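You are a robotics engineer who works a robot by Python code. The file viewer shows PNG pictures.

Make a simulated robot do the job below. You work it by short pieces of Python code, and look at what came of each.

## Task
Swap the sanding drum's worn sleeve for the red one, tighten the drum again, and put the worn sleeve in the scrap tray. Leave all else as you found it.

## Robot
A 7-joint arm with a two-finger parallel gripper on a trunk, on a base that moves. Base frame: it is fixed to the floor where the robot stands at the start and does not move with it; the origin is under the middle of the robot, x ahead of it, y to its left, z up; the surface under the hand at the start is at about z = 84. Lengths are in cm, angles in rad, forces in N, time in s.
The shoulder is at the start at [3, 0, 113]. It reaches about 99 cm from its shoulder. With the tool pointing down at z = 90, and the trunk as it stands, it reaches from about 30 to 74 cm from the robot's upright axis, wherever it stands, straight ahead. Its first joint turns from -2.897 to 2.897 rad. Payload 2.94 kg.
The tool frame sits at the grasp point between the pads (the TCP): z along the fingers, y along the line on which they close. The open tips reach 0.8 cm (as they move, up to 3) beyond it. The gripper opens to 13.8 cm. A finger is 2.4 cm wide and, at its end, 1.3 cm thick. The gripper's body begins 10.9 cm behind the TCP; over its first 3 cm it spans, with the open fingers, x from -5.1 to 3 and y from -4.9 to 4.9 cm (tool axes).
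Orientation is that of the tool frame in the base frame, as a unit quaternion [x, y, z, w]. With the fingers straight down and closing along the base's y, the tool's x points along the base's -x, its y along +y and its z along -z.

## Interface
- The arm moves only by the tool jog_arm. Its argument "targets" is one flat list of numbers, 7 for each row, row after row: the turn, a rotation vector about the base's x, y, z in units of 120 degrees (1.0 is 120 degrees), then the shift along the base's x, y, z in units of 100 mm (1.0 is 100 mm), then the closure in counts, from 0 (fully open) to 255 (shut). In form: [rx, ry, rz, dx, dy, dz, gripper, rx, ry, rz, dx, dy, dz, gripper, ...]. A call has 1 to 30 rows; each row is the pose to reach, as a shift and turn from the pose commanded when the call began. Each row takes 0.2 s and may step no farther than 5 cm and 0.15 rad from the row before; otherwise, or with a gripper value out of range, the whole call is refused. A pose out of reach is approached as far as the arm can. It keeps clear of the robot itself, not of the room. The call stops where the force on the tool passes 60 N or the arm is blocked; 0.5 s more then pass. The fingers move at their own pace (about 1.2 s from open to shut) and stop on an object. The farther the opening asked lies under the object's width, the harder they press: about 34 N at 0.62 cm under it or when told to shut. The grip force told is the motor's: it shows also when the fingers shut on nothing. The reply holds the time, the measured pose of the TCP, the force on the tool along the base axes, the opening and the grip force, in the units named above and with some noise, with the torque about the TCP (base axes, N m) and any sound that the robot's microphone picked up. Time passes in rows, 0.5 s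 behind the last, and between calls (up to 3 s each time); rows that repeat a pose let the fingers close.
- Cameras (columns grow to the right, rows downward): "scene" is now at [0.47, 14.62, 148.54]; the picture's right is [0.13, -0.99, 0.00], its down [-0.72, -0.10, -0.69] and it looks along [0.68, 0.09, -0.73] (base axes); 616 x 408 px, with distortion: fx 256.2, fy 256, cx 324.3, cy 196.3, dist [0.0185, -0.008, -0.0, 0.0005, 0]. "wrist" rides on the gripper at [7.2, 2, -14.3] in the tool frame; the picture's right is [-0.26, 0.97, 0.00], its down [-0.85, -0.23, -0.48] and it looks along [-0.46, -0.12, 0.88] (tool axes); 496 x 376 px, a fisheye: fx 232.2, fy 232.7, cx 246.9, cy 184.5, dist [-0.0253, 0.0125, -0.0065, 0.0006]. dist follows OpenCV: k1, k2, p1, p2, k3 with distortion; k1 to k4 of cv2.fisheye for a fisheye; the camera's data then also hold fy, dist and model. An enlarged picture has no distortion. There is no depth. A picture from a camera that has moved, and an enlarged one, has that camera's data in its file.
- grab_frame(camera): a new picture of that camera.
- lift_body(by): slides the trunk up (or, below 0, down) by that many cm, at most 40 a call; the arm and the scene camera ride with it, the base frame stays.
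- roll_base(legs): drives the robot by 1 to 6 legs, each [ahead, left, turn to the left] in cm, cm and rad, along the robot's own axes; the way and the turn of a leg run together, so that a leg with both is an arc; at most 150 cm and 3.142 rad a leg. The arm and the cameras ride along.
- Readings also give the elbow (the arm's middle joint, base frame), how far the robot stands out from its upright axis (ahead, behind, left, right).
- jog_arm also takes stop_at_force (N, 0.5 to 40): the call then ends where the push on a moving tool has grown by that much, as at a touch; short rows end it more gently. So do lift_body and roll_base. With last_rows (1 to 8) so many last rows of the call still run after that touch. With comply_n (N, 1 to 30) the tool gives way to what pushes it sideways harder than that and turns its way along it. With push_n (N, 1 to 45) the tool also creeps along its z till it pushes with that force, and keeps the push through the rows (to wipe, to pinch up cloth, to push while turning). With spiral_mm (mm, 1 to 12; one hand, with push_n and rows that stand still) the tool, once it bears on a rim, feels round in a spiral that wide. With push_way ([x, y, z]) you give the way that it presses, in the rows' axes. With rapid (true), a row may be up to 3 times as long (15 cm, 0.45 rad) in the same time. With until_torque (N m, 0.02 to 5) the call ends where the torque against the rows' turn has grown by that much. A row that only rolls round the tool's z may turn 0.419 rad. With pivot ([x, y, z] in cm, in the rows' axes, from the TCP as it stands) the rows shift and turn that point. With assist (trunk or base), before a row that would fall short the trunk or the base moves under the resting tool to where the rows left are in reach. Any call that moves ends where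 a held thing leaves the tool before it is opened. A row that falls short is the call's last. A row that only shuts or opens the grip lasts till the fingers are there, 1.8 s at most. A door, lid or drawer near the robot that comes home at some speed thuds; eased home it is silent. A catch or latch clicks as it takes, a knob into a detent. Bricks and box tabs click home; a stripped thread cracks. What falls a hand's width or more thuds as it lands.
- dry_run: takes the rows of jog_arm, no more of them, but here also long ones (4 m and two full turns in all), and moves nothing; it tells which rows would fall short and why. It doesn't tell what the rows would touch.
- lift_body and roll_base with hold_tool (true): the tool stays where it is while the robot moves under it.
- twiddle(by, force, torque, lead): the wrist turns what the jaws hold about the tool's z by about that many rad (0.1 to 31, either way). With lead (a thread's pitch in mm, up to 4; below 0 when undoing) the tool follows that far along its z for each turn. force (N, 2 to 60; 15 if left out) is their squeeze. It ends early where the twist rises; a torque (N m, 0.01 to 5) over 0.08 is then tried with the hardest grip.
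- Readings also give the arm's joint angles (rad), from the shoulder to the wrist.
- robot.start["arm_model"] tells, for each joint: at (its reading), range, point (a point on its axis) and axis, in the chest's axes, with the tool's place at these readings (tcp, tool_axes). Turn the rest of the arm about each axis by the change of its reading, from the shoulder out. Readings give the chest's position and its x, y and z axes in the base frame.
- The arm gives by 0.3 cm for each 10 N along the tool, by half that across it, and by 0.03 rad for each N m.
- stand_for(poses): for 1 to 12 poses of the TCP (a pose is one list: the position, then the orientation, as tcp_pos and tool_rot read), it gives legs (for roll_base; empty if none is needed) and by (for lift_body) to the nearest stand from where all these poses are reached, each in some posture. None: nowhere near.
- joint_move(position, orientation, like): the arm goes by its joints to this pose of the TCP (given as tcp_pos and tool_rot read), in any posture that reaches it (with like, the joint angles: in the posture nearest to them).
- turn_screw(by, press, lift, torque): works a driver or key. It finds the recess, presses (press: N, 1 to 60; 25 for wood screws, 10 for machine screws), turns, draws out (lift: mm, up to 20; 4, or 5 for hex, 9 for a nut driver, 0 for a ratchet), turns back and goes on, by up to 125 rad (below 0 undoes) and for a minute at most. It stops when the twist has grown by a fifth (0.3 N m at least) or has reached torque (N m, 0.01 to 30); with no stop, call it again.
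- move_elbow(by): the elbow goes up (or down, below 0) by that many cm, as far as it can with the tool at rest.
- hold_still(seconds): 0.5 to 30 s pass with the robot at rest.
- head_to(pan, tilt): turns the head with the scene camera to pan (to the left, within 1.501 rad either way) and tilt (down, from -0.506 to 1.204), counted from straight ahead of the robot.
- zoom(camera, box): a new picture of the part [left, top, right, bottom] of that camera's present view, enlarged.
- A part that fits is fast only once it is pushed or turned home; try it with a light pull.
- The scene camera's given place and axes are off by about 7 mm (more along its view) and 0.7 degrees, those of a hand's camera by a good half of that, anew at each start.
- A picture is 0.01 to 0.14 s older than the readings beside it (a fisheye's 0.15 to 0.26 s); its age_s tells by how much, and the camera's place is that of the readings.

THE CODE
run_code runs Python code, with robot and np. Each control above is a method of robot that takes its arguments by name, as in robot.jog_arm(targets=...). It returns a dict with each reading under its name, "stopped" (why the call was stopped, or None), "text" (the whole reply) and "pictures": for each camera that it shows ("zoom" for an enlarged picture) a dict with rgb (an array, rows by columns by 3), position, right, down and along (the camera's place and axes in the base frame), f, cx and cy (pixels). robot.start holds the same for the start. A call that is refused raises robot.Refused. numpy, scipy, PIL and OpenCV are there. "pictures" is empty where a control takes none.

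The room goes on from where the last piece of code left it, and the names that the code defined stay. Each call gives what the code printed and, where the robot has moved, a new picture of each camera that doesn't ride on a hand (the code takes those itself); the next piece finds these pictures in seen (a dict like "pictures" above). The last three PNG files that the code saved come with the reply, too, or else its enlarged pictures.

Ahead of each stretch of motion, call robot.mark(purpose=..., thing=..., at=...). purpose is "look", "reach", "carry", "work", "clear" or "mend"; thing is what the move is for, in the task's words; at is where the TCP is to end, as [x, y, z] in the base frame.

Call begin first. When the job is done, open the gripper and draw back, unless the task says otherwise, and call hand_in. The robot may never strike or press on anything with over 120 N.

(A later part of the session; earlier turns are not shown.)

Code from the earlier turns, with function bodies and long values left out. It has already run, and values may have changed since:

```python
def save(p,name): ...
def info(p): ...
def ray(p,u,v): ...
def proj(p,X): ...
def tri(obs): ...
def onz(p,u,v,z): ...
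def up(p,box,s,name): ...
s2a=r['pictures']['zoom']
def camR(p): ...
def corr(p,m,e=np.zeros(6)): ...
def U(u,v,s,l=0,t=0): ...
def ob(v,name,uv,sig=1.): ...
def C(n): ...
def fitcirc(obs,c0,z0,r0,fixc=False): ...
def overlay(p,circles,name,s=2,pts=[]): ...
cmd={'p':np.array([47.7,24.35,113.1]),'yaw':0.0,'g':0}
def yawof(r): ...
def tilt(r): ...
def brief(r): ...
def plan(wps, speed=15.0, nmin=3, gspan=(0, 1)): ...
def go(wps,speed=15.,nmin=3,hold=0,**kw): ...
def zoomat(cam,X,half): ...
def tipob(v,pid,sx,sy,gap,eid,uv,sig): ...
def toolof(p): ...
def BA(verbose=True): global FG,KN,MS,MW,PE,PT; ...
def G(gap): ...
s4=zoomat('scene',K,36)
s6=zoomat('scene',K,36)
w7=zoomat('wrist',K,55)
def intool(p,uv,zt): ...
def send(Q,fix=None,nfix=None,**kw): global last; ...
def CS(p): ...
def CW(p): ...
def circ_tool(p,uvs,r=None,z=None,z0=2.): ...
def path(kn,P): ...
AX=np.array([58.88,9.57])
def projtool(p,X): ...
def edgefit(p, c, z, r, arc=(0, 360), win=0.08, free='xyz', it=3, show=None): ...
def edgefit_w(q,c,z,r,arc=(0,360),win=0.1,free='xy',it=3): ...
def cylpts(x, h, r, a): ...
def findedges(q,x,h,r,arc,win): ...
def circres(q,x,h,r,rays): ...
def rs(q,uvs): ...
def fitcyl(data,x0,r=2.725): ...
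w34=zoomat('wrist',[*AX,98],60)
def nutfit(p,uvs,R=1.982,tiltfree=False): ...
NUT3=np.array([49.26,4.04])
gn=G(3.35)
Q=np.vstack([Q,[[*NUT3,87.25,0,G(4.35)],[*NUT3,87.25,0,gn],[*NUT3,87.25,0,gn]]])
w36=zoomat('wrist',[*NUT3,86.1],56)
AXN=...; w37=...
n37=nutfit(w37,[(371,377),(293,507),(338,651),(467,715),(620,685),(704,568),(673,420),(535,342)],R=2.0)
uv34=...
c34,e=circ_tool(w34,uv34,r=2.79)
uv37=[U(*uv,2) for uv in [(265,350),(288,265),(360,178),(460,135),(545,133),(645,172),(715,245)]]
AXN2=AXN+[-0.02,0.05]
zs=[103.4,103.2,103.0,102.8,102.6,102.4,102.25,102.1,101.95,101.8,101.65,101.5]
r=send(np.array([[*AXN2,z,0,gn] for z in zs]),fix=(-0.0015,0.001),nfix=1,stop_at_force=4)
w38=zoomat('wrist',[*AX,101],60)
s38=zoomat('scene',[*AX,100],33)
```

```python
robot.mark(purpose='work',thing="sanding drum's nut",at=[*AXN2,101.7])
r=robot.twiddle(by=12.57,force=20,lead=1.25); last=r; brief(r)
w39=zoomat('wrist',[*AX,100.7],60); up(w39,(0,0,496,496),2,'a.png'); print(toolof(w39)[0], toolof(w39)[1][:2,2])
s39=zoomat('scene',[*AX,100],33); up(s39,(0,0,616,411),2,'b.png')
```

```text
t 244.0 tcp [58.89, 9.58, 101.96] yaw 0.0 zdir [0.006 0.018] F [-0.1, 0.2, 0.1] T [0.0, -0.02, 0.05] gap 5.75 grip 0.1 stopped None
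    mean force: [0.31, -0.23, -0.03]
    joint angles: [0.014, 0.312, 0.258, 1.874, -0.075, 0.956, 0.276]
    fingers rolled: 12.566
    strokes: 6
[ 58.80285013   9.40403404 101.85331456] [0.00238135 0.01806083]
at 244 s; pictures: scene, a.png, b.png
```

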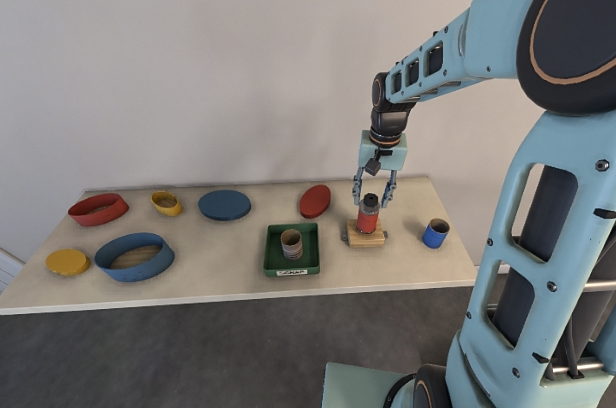

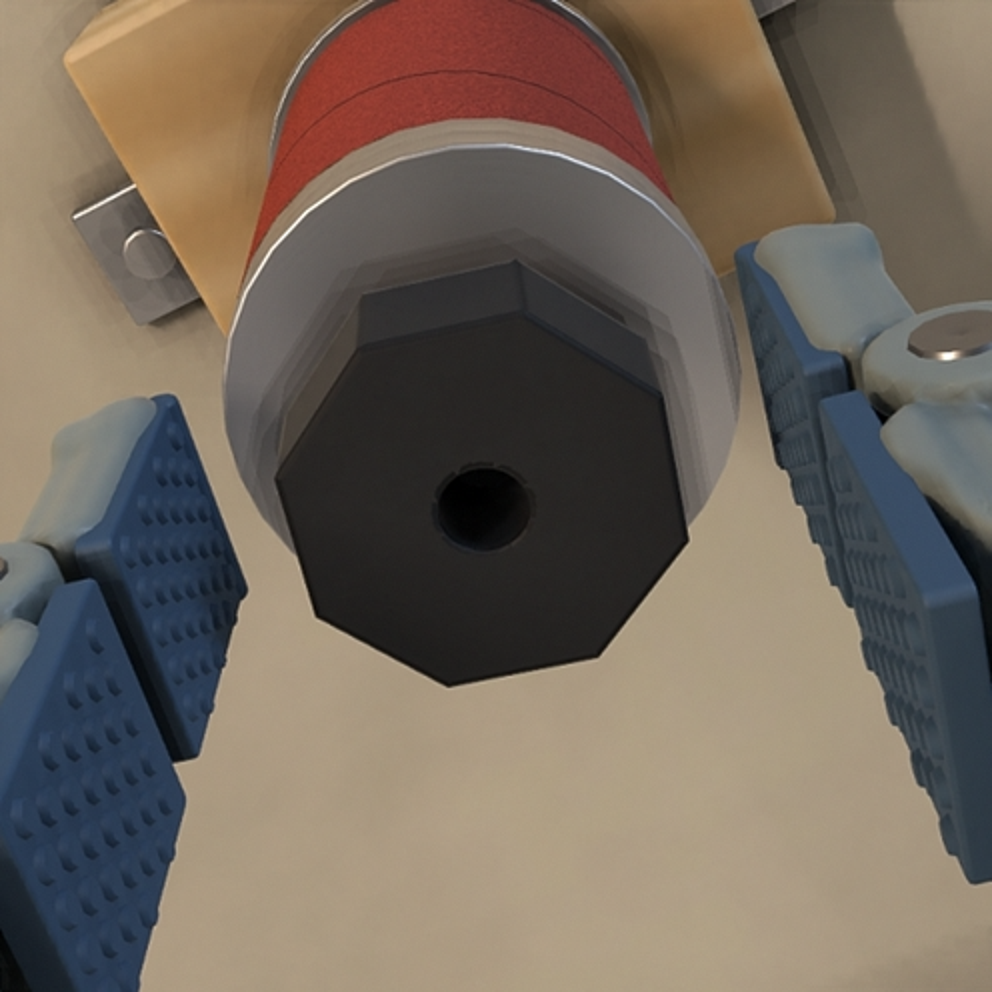

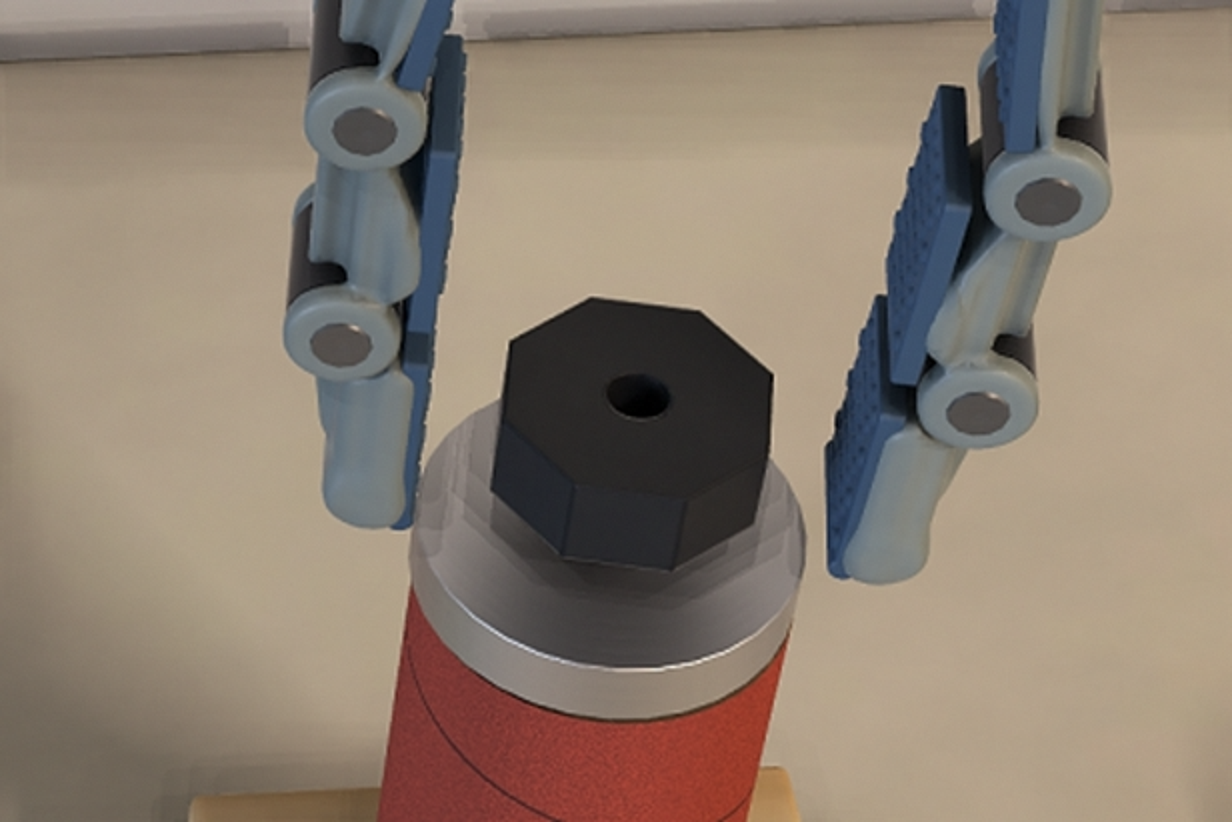

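```python
robot.mark(purpose='work',thing="sanding drum's nut",at=[*AXN2,101.6])
r=robot.twiddle(by=22,force=20,lead=1.25,torque=0.8); last=r; brief(r)
w40=zoomat('wrist',[*AX,100.4],60); up(w40,(0,0,496,496),2,'a.png'); print(toolof(w40)[0], toolof(w40)[1][:2,2])
s40=zoomat('scene',[*AX,100],33); up(s40,(0,0,616,411),2,'b.png')
```

```text
t 309.9 tcp [58.99, 9.61, 101.41] yaw -57.2 zdir [-0.007  0.013] F [0.4, -0.9, 0.2] T [0.02, -0.01, 0.01] gap 5.85 grip 0.1 stopped it turns too hard, or the strokes slip, at about 0.67 N m
    mean force: [0.08, -0.05, 0.08]
    joint angles: [-0.251, 0.321, -0.054, 1.866, 0.037, 0.962, 1.178]
    fingers rolled: 14.032
    strokes: 9
    stopped: it turns too hard, or the strokes slip, at about 0.67 N m
[ 58.91128008   9.63701674 101.3634521 ] [-0.00643615  0.01603786]
at 310 s; pictures: scene, a.png, b.png
```

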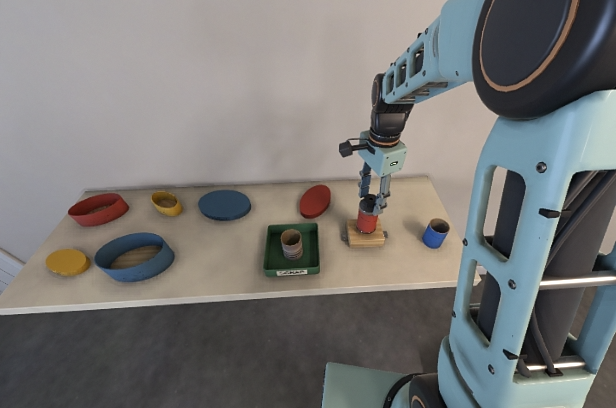

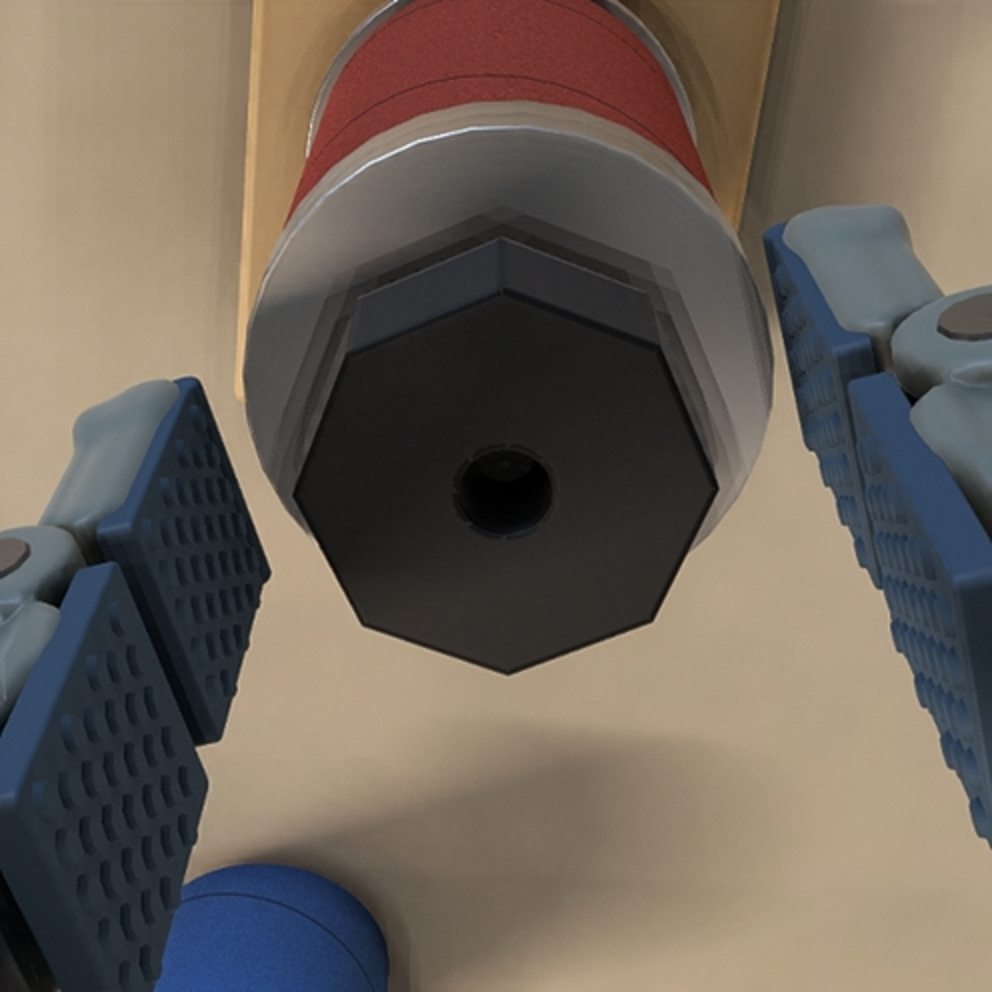

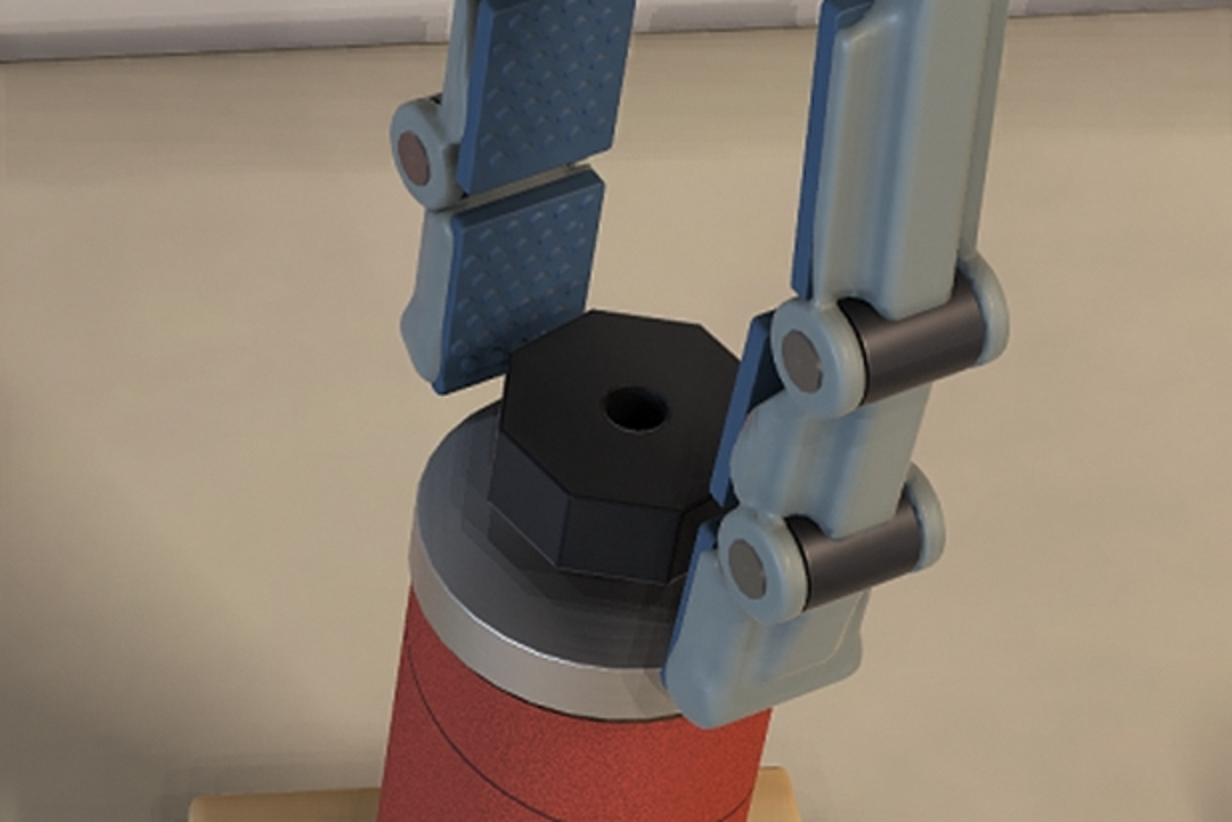

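```python
cmd['p']=np.array([58.95,9.6,101.4]); cmd['yaw']=yawof(last); cmd['g']=G(5.85); y0=cmd['yaw']
robot.mark(purpose='clear',thing="sanding drum's nut",at=[49,19,114])
Q=path([2,5,8,11],[[58.95,9.6,103.6,y0+0.02,G(6.8)],[57.3,11.2,109.5,y0+0.33,G(10)],[52,16.3,113.2,y0+0.72,G(13)],[49,19,114,y0+0.92,0]])
print(np.diff(Q[:,3]).max())
r=send(Q,fix=(-0.007,0.014))
s41=zoomat('scene',[*AX,95],36); up(s41,(0,0,616,411),2,'a.png')
w41=robot.grab_frame(camera='wrist')['pictures']['wrist']
p=zoomat('wrist',[*AX,95],45); up(p,(0,0,496,496),2,'b.png'); w41z=p
p=robot.zoom(camera='scene',box=[240,160,480,300])['pictures']['zoom']; up(p,(0,0,616,p['rgb'].shape[0]),2,'c.png')
```

```text
0.14260478880817867
t 312.6 tcp [48.99, 18.94, 114.14] yaw -4.9 zdir [ 0.006 -0.002] F [-0.9, 0.4, 0.0] T [-0.02, -0.02, -0.02] gap 13.65 grip 0.1 stopped None
    joint angles: [-0.368, 0.026, 0.145, 1.857, -0.007, 1.255, 0.6]
    joints allow a turn about the tool's z of: [2.269, -3.491]
at 313 s; pictures: scene, a.png, b.png, c.png
```

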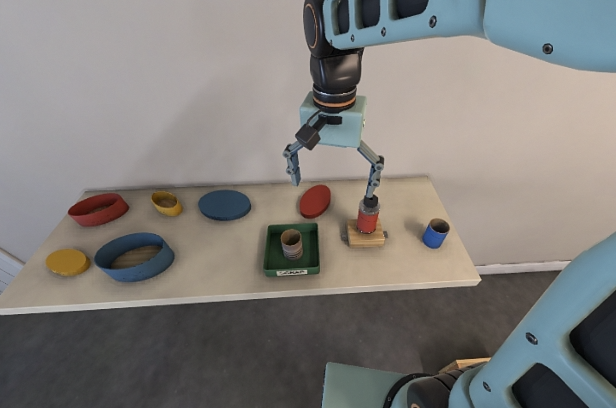

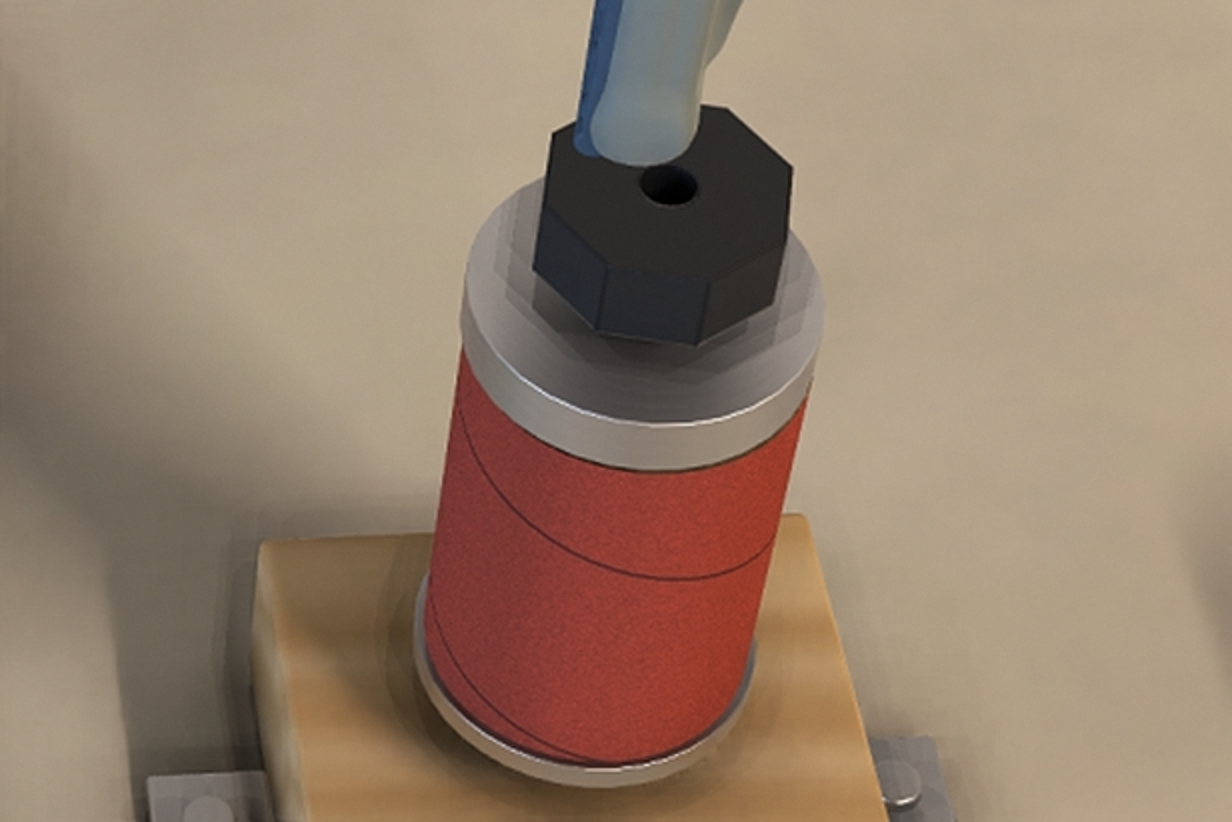

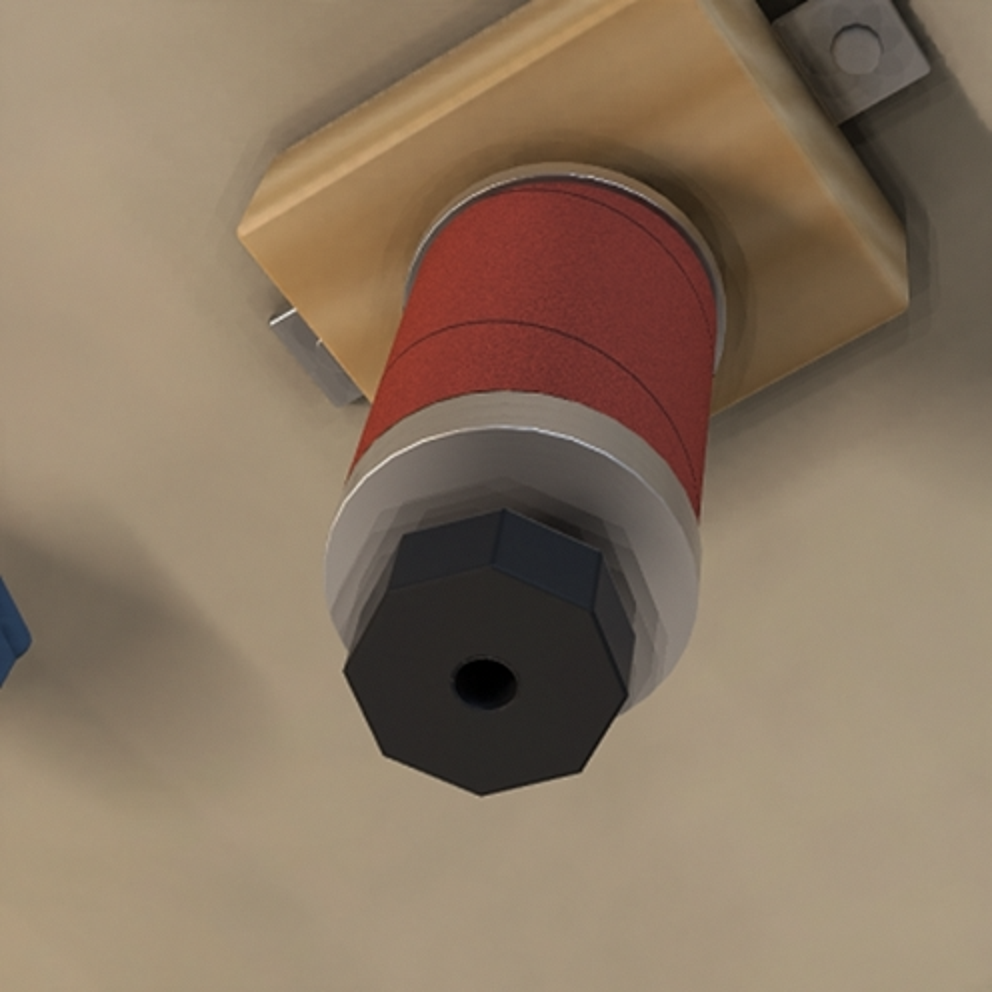

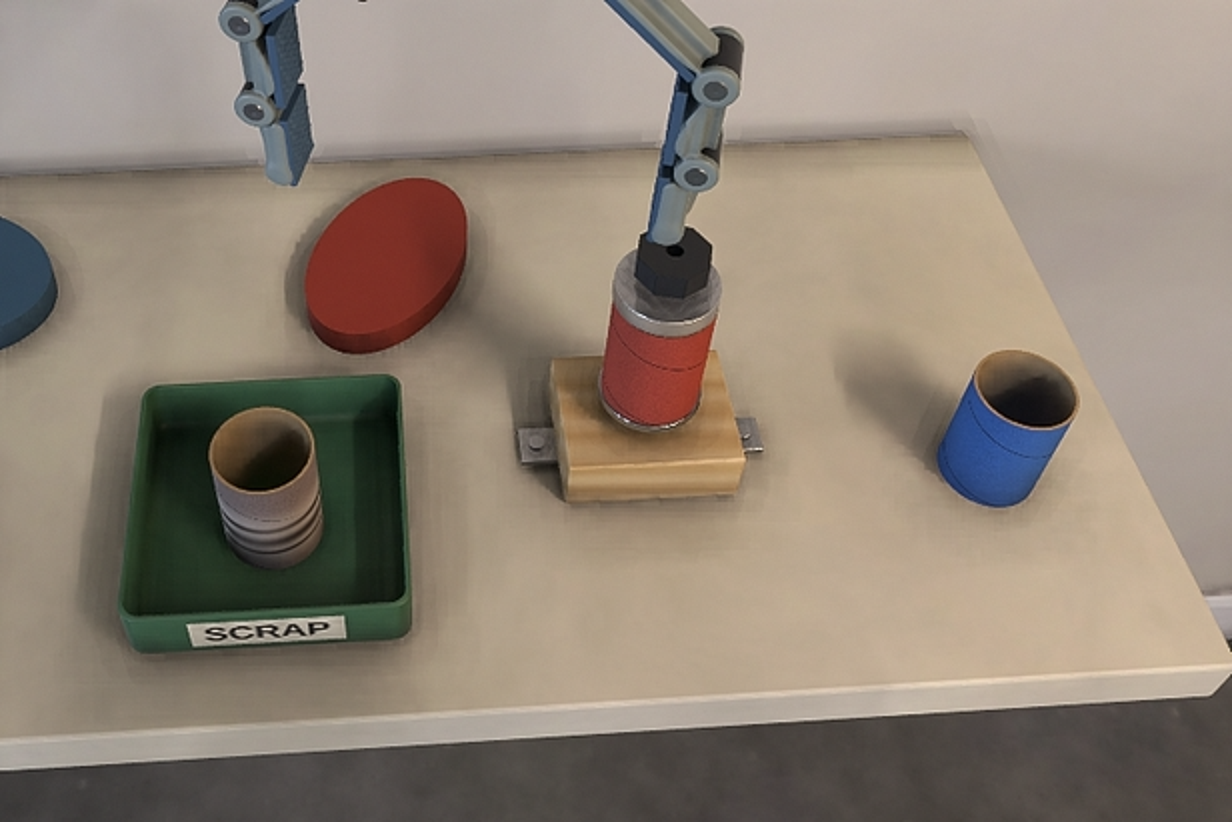

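```python
def zon(p,uv,xy):
    o,d=ray(CS(p),*uv); t=((np.array(xy)-o[:2])@d[:2])/(d[:2]@d[:2]); return o[2]+t*d[2]
for nm,p,hole,wash,corner in (('start s2a',s2a,U(428,174,2,100),U(415,352,2,100),U(128,438,2,100)),('start s4',s4,U(633,428,2),U(625,672,2),U(226,786,2)),('start s6',s6,U(635,411,2),U(625,652,2),U(226,770,2)),('end',s41,U(669,185,2),U(660,425,2),U(260,543,2))):
    zc=zon(p,corner,[61.6,15.1]); print(nm,'nut top',round(zon(p,hole,AX)-zc,2),'washer top',round(zon(p,wash,AX+[-2.77,.3])-zc,2))
```

```text
start s2a nut top 13.09 washer top 10.7
start s4 nut top 13.13 washer top 10.72
start s6 nut top 13.15 washer top 10.81
end nut top 13.1 washer top 10.79
at 313 s; pictures: none, as the robot has not moved
```

Request:
hand_in()

```text
Handed in.
```

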